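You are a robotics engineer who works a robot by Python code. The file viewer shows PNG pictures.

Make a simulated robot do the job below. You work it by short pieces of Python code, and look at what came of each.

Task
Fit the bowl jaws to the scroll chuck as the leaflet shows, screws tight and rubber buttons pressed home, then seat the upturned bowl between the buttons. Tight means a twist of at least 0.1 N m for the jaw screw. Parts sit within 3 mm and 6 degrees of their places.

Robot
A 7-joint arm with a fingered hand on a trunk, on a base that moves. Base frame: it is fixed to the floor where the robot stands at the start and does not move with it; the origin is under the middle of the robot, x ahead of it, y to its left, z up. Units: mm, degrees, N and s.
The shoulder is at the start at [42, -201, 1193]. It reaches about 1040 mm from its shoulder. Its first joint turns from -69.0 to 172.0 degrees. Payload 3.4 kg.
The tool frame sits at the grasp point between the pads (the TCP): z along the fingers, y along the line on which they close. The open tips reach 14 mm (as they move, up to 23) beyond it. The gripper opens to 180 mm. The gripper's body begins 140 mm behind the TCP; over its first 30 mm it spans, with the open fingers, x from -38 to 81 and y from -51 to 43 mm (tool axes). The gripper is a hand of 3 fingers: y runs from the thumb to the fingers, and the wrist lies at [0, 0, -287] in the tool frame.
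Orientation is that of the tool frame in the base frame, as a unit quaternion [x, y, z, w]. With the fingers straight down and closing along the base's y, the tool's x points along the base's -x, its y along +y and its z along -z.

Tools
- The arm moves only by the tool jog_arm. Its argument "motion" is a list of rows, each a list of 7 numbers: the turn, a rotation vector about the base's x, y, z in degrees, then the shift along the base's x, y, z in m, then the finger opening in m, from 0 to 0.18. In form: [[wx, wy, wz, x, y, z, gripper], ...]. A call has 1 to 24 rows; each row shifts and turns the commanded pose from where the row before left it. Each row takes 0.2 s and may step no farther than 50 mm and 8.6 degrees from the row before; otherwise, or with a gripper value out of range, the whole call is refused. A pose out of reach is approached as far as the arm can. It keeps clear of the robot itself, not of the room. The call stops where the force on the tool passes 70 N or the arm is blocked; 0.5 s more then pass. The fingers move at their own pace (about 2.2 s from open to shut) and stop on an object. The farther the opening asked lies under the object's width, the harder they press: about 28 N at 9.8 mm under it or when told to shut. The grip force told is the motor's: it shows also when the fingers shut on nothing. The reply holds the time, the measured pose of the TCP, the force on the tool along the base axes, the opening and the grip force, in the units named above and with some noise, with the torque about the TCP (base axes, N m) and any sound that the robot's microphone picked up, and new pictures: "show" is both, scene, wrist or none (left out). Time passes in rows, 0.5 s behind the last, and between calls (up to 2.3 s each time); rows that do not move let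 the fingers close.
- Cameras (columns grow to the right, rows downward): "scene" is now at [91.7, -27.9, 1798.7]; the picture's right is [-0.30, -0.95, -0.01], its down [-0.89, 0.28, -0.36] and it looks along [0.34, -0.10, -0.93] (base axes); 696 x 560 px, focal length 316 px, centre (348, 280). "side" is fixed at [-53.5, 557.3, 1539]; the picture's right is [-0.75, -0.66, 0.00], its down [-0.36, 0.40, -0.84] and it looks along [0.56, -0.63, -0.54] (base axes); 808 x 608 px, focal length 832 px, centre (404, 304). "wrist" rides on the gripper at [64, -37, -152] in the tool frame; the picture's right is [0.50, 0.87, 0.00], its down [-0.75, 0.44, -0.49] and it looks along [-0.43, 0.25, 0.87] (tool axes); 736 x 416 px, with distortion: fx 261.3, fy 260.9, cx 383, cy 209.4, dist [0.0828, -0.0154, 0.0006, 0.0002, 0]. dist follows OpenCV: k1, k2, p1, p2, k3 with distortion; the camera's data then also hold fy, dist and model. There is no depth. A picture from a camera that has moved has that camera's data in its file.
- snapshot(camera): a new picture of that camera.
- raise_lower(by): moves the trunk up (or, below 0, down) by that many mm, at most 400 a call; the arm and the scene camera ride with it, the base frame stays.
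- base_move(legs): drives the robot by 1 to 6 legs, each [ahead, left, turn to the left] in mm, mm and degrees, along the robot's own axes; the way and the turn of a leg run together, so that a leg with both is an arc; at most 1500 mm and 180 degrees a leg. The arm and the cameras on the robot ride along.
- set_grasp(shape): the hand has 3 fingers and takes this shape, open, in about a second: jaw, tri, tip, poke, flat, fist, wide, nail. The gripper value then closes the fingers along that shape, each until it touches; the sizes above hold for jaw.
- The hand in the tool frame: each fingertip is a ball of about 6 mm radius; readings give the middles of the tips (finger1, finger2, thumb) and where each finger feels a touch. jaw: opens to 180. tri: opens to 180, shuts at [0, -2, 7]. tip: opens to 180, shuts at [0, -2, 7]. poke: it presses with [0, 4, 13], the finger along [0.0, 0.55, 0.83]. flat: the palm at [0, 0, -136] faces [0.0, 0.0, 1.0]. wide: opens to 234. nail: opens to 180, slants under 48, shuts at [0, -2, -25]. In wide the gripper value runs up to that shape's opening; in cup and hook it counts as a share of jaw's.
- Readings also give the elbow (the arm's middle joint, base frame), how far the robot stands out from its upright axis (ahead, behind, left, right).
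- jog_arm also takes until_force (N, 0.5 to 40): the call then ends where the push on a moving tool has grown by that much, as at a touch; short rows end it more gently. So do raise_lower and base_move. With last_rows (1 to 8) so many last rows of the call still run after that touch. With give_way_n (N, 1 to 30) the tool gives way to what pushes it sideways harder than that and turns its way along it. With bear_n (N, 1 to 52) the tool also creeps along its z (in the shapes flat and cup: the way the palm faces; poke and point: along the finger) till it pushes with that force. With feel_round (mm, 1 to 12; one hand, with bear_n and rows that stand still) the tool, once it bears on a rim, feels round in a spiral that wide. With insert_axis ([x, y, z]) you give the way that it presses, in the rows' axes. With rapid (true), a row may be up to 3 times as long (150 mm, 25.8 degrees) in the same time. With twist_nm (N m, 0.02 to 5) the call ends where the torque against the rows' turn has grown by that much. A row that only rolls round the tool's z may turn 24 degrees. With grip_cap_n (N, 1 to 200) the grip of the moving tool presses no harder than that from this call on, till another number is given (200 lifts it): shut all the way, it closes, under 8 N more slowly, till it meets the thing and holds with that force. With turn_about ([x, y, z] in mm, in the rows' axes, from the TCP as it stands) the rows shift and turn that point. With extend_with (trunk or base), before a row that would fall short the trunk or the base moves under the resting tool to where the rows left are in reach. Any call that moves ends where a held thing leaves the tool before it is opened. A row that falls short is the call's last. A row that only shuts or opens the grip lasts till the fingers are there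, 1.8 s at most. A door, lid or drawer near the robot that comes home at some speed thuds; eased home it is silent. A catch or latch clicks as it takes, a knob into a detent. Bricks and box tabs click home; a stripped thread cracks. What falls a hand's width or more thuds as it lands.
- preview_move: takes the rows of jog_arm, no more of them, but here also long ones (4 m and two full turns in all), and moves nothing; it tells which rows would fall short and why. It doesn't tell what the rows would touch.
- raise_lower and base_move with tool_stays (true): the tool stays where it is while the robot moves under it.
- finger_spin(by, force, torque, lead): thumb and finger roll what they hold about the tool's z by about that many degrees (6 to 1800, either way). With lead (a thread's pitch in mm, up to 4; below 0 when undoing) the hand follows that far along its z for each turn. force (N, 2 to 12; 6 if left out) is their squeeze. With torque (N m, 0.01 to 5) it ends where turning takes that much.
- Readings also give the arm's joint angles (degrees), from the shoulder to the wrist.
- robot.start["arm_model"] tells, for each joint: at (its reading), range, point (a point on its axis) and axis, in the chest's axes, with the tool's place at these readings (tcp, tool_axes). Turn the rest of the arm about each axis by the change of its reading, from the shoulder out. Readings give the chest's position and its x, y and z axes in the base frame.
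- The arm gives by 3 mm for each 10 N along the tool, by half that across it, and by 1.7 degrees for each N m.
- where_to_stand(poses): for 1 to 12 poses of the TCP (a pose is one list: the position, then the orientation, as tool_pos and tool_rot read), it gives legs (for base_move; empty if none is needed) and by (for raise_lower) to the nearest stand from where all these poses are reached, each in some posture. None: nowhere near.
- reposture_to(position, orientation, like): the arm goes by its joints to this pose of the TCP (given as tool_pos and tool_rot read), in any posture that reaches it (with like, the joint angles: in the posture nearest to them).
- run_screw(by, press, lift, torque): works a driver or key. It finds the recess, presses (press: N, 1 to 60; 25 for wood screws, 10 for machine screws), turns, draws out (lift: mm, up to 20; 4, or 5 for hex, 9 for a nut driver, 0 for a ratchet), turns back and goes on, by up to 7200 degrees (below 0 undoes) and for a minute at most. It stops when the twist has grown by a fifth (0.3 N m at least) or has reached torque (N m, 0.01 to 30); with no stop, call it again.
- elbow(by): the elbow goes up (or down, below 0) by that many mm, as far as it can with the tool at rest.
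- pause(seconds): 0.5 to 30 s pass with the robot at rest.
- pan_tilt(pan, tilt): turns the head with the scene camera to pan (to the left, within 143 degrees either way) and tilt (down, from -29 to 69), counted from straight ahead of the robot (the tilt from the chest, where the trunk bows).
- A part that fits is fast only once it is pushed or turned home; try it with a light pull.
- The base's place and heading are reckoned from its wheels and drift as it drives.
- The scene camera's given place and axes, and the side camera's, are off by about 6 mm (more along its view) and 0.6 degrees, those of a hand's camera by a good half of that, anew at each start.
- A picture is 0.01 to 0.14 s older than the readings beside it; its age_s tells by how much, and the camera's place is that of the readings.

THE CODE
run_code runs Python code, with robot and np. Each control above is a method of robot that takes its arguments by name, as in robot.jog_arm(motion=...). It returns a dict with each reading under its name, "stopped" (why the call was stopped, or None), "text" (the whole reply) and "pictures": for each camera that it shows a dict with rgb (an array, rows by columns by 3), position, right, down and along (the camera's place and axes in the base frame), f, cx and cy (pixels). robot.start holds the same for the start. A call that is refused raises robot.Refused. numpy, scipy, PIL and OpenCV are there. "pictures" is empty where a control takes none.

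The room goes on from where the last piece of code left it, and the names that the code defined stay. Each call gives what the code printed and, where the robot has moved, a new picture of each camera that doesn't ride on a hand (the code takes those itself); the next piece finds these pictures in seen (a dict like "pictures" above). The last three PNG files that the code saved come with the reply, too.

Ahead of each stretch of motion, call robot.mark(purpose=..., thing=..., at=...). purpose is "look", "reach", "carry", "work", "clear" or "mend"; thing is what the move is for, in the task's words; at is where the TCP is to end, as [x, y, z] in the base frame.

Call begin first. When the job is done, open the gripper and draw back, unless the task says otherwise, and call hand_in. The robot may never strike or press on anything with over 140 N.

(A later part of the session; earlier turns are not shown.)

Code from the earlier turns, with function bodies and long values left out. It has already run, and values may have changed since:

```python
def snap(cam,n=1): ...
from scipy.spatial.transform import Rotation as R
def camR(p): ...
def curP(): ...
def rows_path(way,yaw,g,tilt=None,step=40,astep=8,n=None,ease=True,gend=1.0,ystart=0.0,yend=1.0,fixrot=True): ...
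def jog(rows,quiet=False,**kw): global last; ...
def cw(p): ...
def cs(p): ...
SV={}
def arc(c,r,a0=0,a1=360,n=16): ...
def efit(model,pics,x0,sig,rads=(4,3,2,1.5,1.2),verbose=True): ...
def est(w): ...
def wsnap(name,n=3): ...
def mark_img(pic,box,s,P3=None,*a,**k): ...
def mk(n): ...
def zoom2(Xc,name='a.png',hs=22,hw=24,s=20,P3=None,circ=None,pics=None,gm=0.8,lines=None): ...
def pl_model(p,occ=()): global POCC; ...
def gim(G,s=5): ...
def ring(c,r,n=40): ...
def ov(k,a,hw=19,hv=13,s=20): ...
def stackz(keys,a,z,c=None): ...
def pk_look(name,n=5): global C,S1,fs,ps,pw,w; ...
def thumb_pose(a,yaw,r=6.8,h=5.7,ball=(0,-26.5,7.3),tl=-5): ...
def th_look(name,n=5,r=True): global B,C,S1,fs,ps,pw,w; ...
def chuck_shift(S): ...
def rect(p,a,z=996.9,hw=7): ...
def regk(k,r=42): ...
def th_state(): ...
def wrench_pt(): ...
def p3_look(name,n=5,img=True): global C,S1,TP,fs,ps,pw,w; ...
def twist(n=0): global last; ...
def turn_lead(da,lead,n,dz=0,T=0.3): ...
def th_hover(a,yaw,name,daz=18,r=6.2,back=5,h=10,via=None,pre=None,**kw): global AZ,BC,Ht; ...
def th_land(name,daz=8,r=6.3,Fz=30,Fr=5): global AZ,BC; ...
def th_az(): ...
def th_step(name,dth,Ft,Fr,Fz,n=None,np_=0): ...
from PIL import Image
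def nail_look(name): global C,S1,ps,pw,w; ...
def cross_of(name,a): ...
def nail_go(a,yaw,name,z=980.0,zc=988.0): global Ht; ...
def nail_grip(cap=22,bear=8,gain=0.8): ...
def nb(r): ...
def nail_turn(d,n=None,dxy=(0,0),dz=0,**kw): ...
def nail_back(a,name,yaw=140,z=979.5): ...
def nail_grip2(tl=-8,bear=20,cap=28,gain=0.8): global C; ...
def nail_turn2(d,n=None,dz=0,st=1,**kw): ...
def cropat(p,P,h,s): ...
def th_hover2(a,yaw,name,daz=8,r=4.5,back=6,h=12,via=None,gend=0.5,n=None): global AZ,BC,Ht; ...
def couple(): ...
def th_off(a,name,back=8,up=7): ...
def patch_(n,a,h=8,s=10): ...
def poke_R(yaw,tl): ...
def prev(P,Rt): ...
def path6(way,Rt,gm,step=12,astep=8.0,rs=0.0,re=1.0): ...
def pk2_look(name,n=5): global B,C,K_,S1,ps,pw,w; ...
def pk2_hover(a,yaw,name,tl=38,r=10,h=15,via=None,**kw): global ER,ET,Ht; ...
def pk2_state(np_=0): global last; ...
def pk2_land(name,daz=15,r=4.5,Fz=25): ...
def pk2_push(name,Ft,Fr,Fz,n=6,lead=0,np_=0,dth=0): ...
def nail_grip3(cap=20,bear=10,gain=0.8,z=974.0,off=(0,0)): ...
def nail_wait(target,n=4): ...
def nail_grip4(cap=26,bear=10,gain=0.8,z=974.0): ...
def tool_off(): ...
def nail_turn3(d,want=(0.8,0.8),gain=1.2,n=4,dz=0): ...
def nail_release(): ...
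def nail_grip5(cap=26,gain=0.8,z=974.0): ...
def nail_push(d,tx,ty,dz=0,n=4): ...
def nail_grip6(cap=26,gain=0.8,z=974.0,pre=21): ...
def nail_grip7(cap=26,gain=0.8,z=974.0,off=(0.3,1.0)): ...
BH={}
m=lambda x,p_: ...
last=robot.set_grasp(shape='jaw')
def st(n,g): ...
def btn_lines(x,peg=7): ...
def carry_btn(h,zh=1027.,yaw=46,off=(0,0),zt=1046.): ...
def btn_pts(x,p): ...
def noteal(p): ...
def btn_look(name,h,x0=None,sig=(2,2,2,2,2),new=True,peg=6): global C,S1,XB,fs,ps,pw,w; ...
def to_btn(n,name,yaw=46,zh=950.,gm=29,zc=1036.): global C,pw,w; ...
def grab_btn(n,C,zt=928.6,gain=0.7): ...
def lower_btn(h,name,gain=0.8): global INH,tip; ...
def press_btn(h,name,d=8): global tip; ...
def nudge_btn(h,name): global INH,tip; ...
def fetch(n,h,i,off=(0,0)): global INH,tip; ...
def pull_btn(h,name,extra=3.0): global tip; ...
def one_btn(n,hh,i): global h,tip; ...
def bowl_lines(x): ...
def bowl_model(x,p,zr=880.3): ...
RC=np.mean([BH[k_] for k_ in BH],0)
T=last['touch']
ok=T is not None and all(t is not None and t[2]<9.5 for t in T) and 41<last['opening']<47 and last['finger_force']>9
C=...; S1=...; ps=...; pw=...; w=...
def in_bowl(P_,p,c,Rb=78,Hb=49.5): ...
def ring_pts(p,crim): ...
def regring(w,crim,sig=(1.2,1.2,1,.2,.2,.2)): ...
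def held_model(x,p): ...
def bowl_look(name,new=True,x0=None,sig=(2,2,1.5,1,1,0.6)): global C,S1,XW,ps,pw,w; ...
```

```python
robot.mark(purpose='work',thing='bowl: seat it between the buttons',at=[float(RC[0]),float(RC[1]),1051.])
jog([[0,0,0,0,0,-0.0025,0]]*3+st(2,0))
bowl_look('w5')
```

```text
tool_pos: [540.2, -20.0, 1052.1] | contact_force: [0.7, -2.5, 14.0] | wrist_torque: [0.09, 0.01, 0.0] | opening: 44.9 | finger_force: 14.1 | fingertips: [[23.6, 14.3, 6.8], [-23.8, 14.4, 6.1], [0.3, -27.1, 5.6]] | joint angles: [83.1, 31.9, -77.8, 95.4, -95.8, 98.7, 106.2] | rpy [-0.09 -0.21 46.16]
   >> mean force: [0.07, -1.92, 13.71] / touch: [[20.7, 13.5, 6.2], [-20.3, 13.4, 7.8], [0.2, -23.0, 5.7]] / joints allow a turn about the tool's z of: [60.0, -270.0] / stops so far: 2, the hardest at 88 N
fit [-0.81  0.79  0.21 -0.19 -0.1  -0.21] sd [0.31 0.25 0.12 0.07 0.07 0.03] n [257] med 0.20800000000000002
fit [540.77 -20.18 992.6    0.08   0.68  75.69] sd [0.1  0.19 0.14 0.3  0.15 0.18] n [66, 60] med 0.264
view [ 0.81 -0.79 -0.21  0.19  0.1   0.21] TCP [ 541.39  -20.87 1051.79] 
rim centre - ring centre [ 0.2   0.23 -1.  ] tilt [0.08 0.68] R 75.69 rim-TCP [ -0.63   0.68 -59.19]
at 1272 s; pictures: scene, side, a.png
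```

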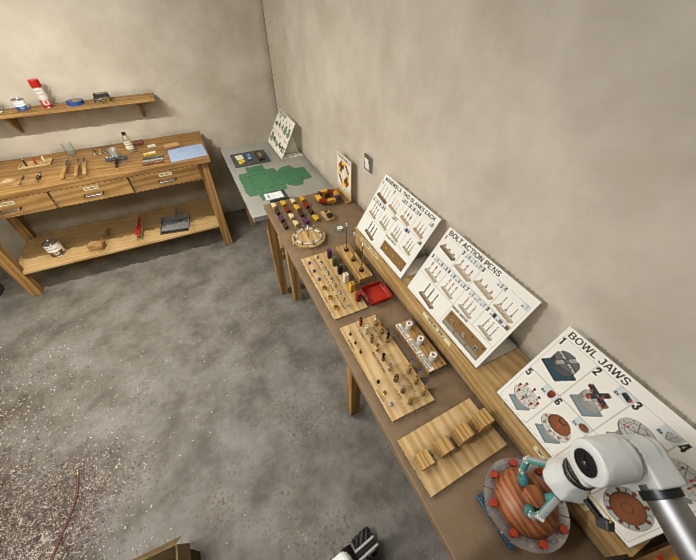

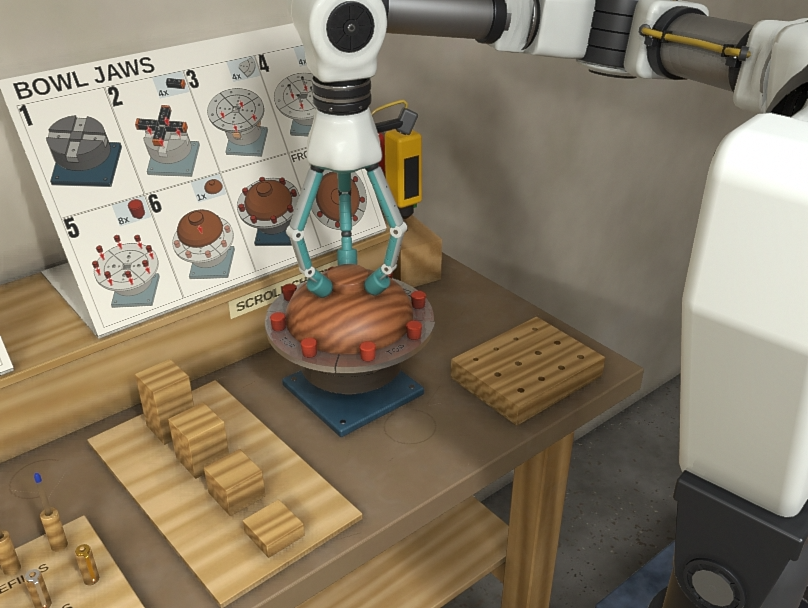

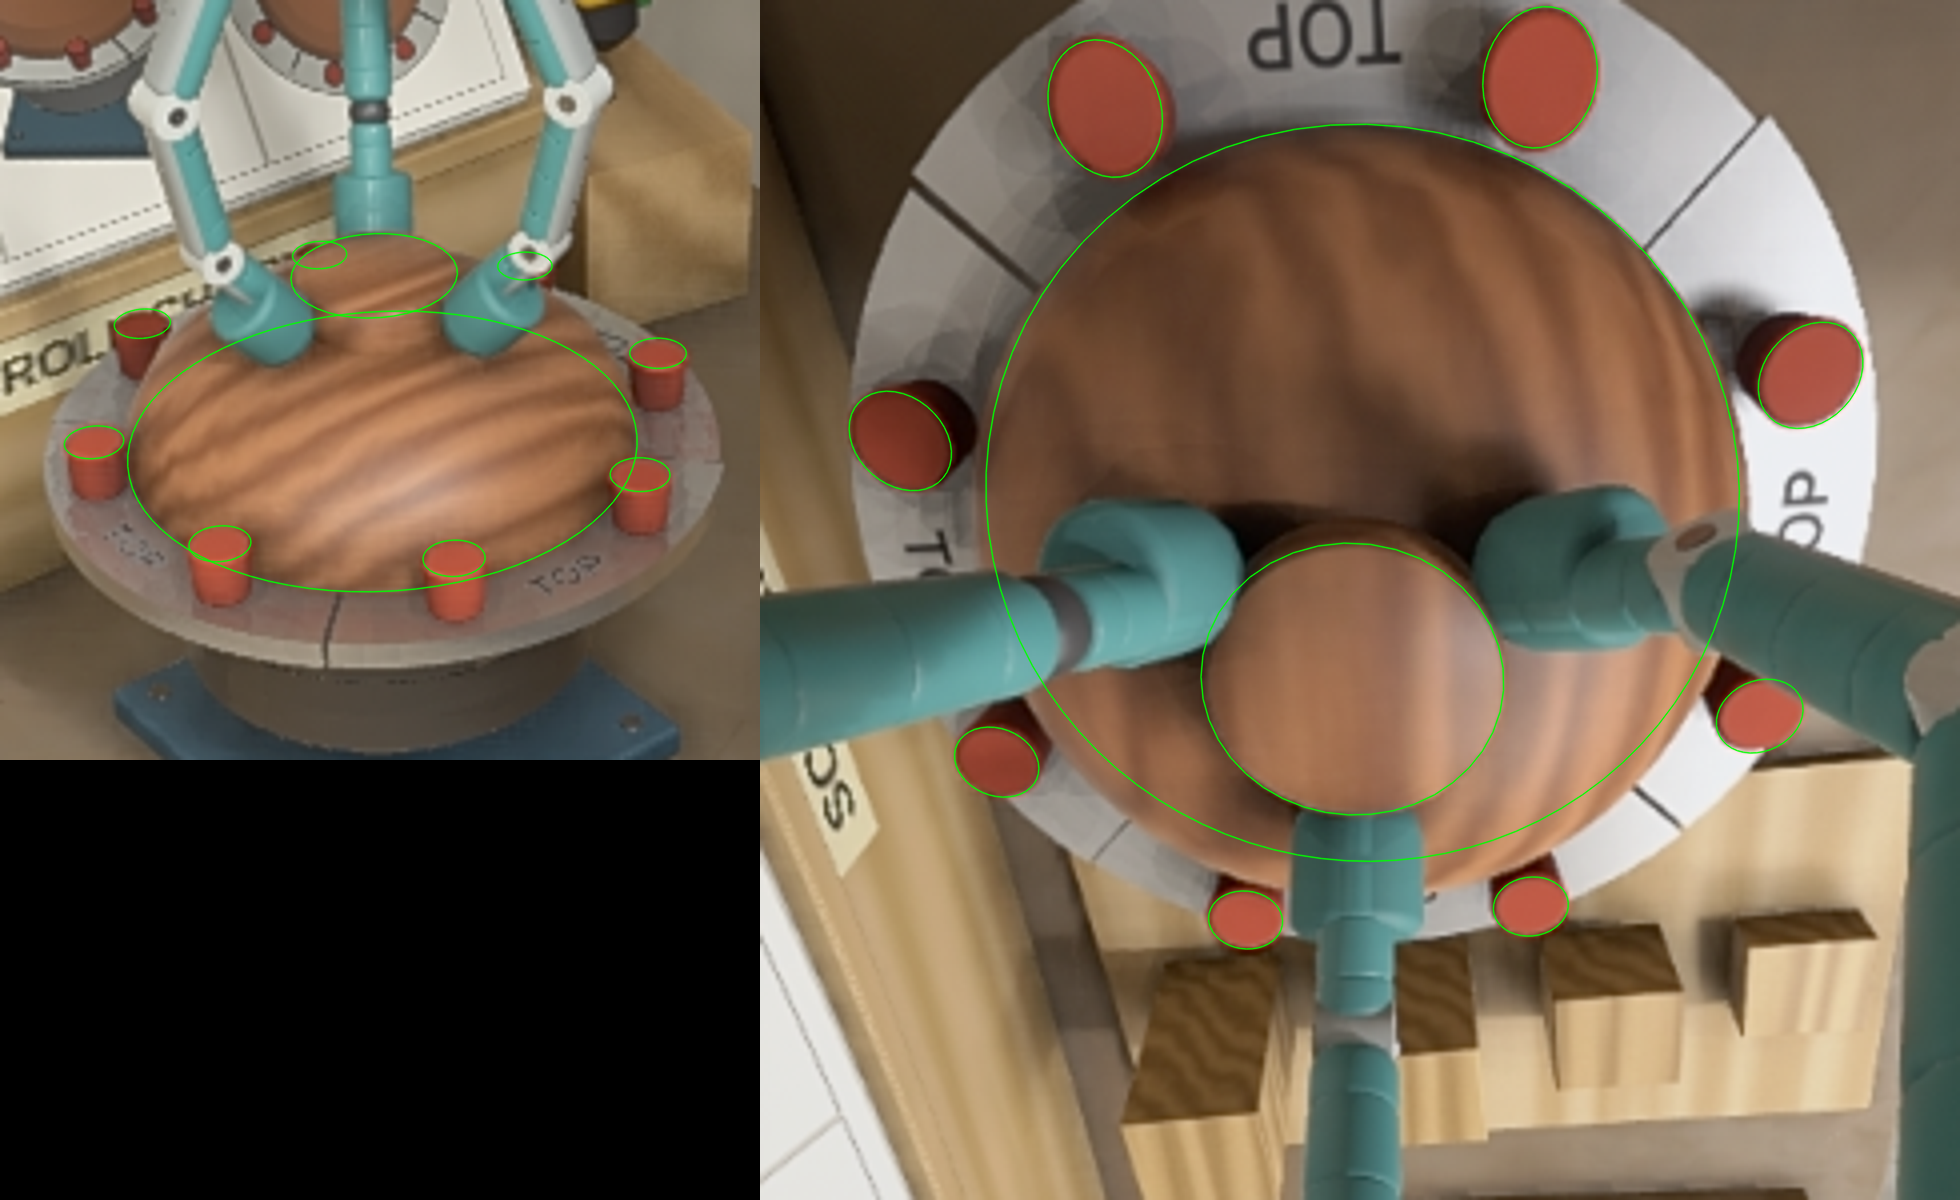

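```python
tg=np.array([460.,-120.,1135.])
robot.mark(purpose='clear',thing='bowl',at=[float(v) for v in tg])
jog([[0,0,0,0,-0.001,0.0035,0],[0,0,0,0,0,0.003,0],[0,0,0,0,0,0,0.062],[0,0,0,0,0,0.004,0.068],[0,0,0,0,0,0.010,0.072]],quiet=True)
P0=curP()
rows=rows_path([P0+[-2,-2,22],P0+[-25,-30,52],tg],46,90,step=22)
jog(rows+st(1,90))
w=wsnap('end',5); S1=snap('side',12); SV['end']=S1; ps=cs(S1)
pw,k=regring(w,np.r_[RC]); 
def held_model2(x,p):
    Rb=R.from_rotvec([x[3],x[4],0],degrees=True); d=np.array(p['position'])-RC; az=np.degrees(np.arctan2(d[1],d[0]))
    E=[arc([0,0,0.7],x[5],az-60,az+60,50),arc([0,0,58.0],24.07,az+80,az+280,24)]
    P_=Rb.apply(np.vstack([e[0] for e in E]))+x[:3]; T_=Rb.apply(np.vstack([e[1] for e in E]))
    return P_,T_,np.ones(len(P_),bool)
XW=efit(held_model2,[pw,ps],np.r_[RC,0,0,75.8],(2,2,1.5,1,1,0.6),rads=(3,2,1.5,1.2)); print('bowl - ring centre',(XW[:3]-RC).round(2),XW[3:].round(2))
Lh=[ring(RC+[0,0,58.2],24),ring(RC,75.8,80)]+[ring(BH[k_]+[0,0,15.7],8.53) for k_ in BH]
zoom2(np.r_[RC[:2],1015.],hs=100,hw=100,s=4.5,lines=Lh)
mark_img(ps,(200,100,640,450),3,None,None,None,None,gamma=0.85).save('b.png')
```

```text
tool_pos: [460.4, -120.0, 1134.1] | contact_force: [0.4, -0.2, -0.1] | wrist_torque: [0.02, -0.01, 0.01] | opening: 89.3 | finger_force: 0.0 | fingertips: [[43.8, 25.1, 7.5], [-44.2, 25.2, 8.2], [-0.4, -50.7, 7.4]] | joint angles: [91.9, 49.6, -75.8, 112.7, -83.6, 103.6, 108.2] | rpy [-0.18 -0.42 45.65]
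   >> joints allow a turn about the tool's z of: [60.0, -280.0] / stops so far: 2, the hardest at 88 N
fit [-1.27 -0.08  0.05 -0.13 -0.07  0.01] sd [0.55 0.43 0.38 0.08 0.09 0.06] n [233] med 0.144
fit [540.65 -20.33 993.32  -0.27   0.2   75.81] sd [0.25 0.35 0.16 0.43 0.31 0.17] n [66, 66] med 0.244
bowl - ring centre [ 0.09  0.08 -0.28] [-0.27  0.2  75.81]
at 1276 s; pictures: scene, side, a.png, b.png
```

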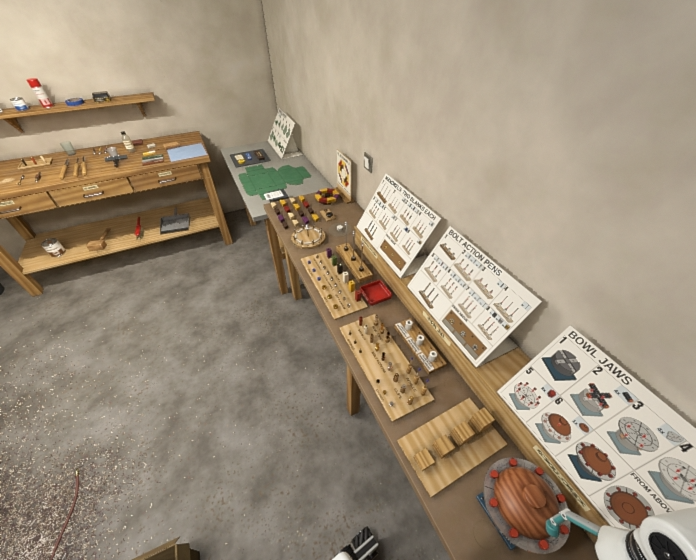

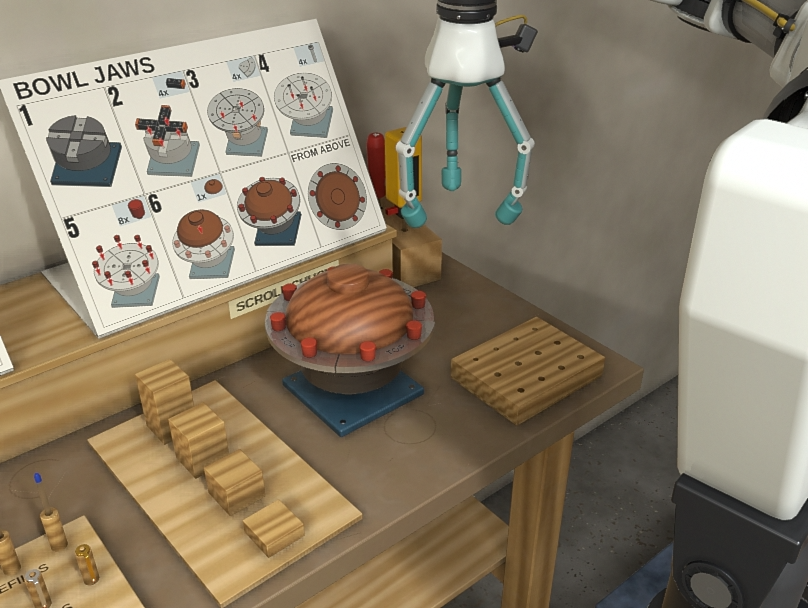

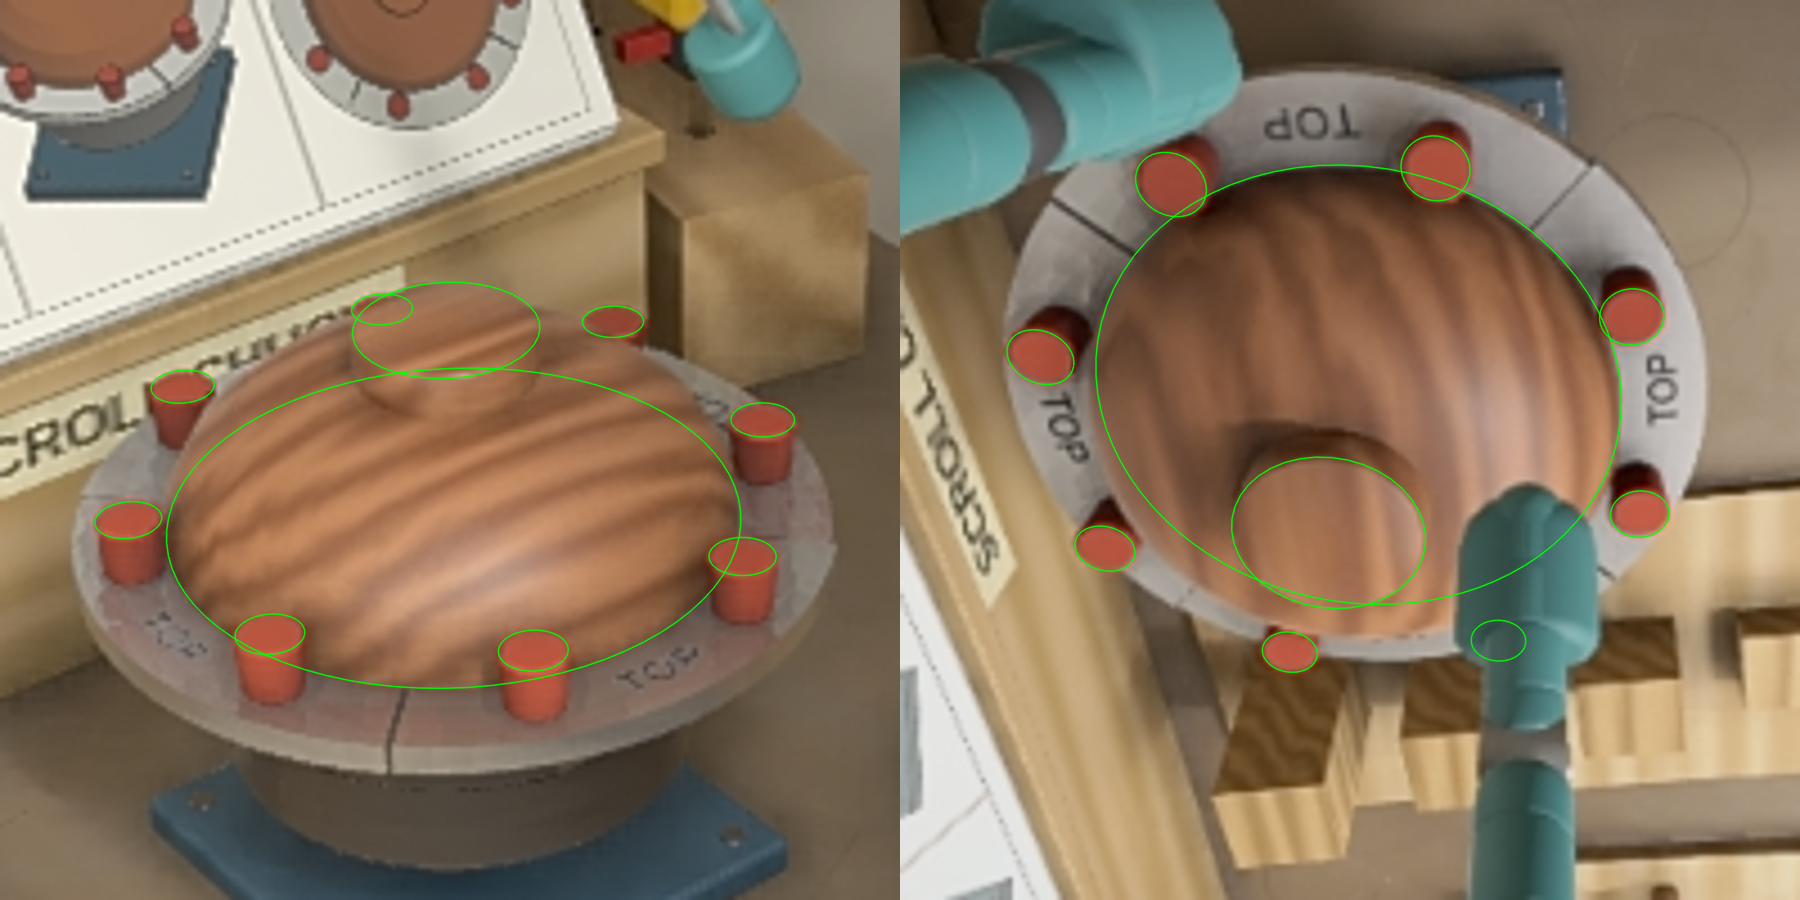

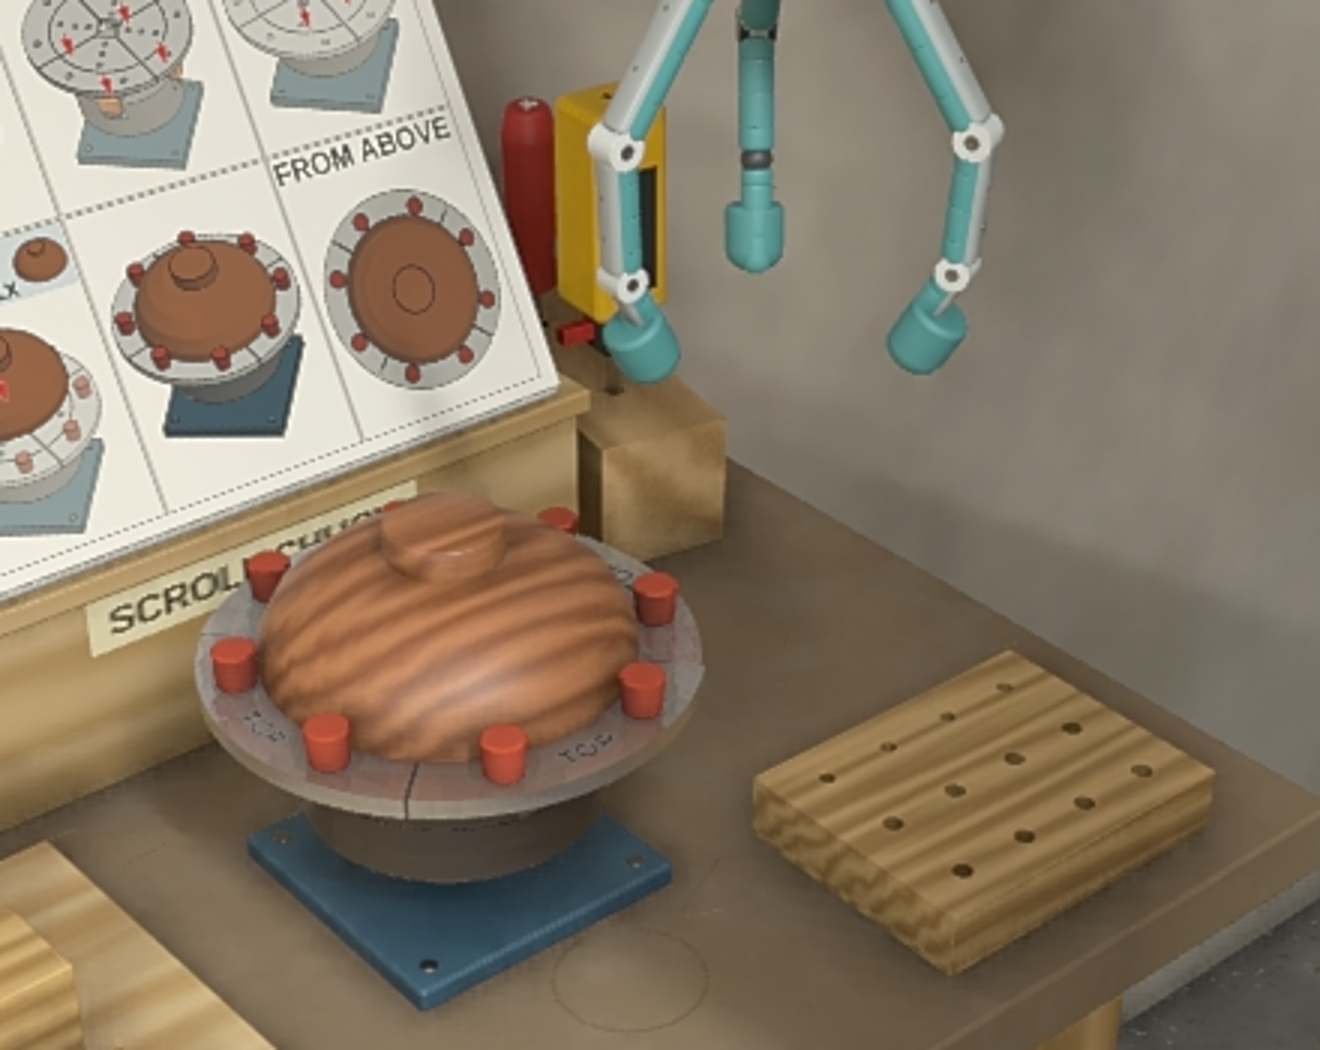

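```python
print(robot.start['pictures'].keys())
a=robot.start['pictures']['side']['rgb']; b=S1['rgb']
Image.fromarray(np.hstack([a,b])).resize((1939,730),Image.LANCZOS).save('a.png')
A_=Image.fromarray(a[110:310,340:480]).resize((700,1000),Image.BICUBIC); B_=Image.fromarray(SV['b7a']['rgb'][110:310,340:480]).resize((700,1000),Image.BICUBIC); C_=Image.fromarray(SV['w2']['rgb'][110:310,340:480]).resize((700,1000),Image.BICUBIC)
im=Image.new('RGB',(1400,1000)); im.paste(A_,(0,0)); im.paste(C_,(700,0)); im.save('b.png')
```

```text
dict_keys(['scene', 'wrist', 'side'])
at 1276 s; pictures: a.png, b.png
```

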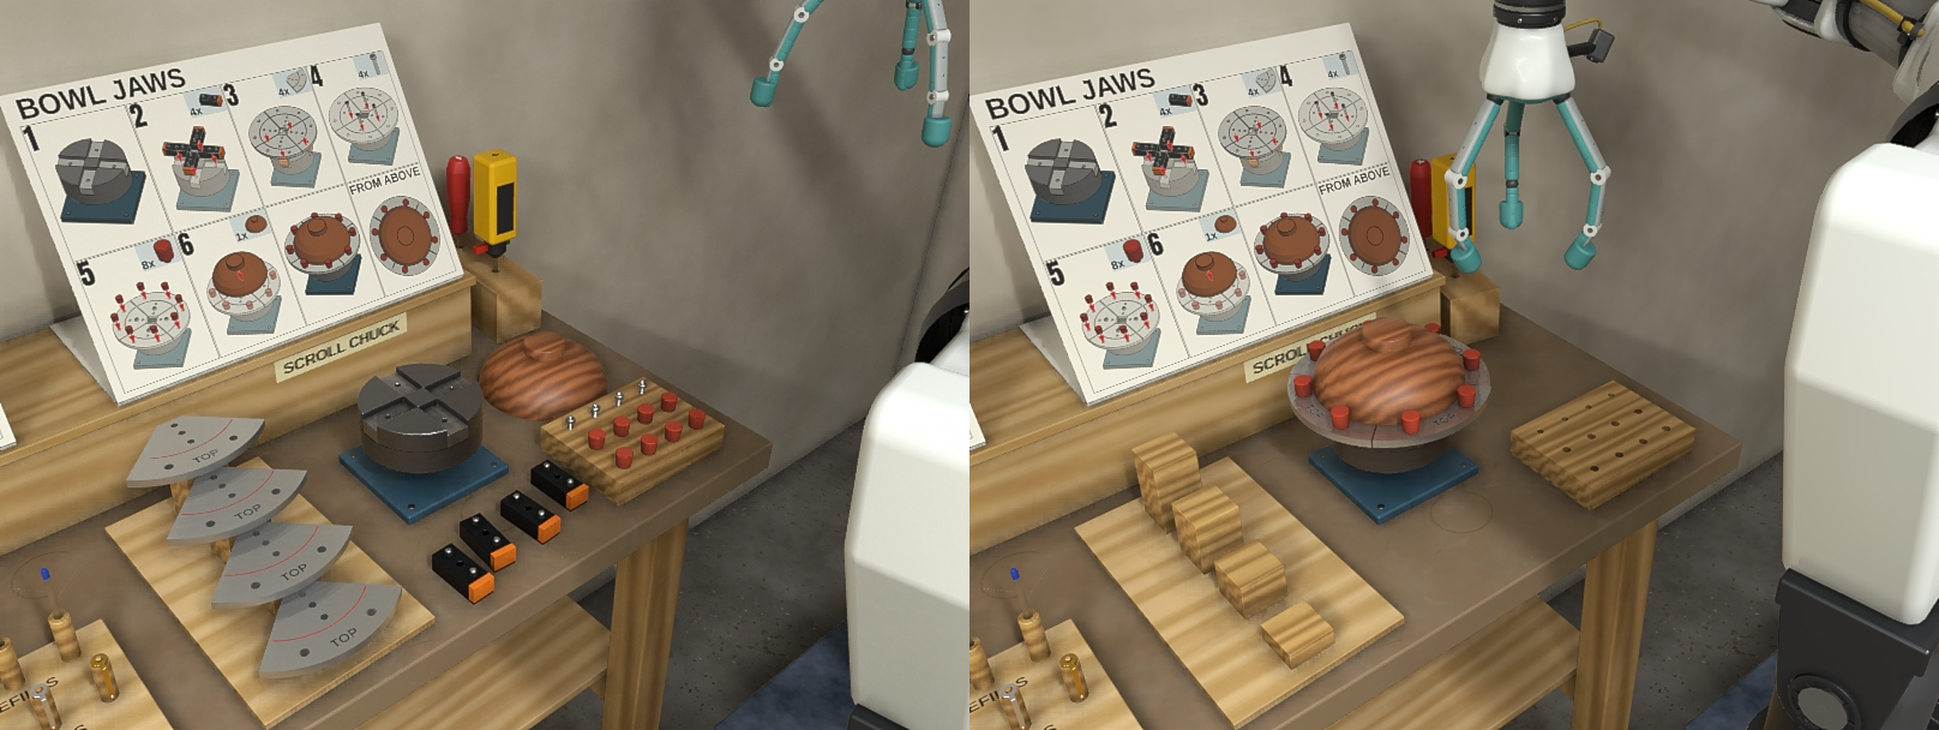

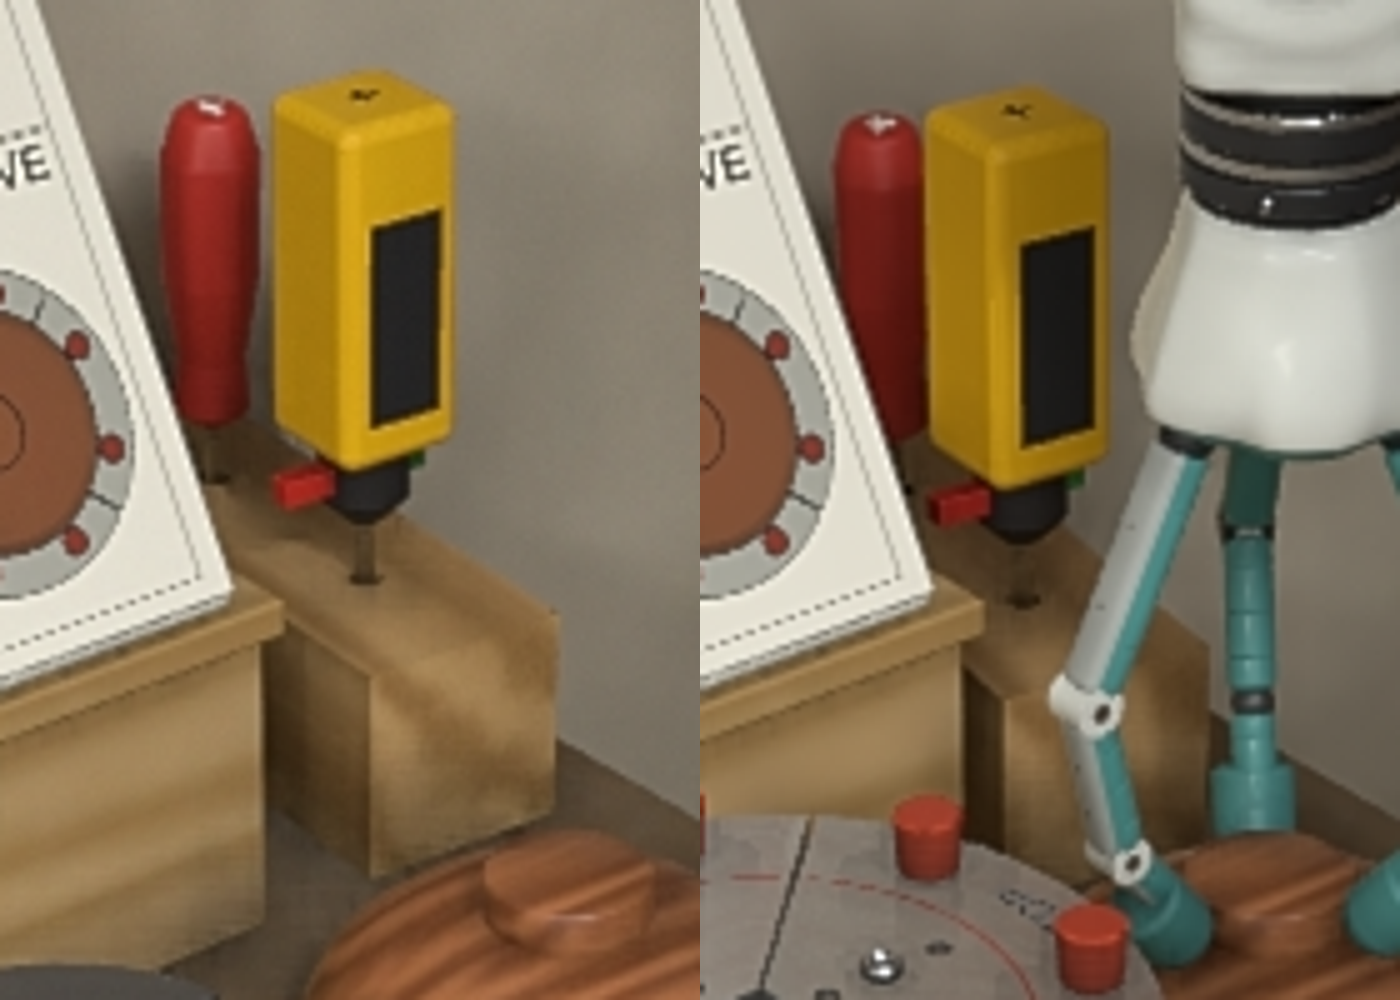

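Request:
hand_in()

```text
Handed in.
```

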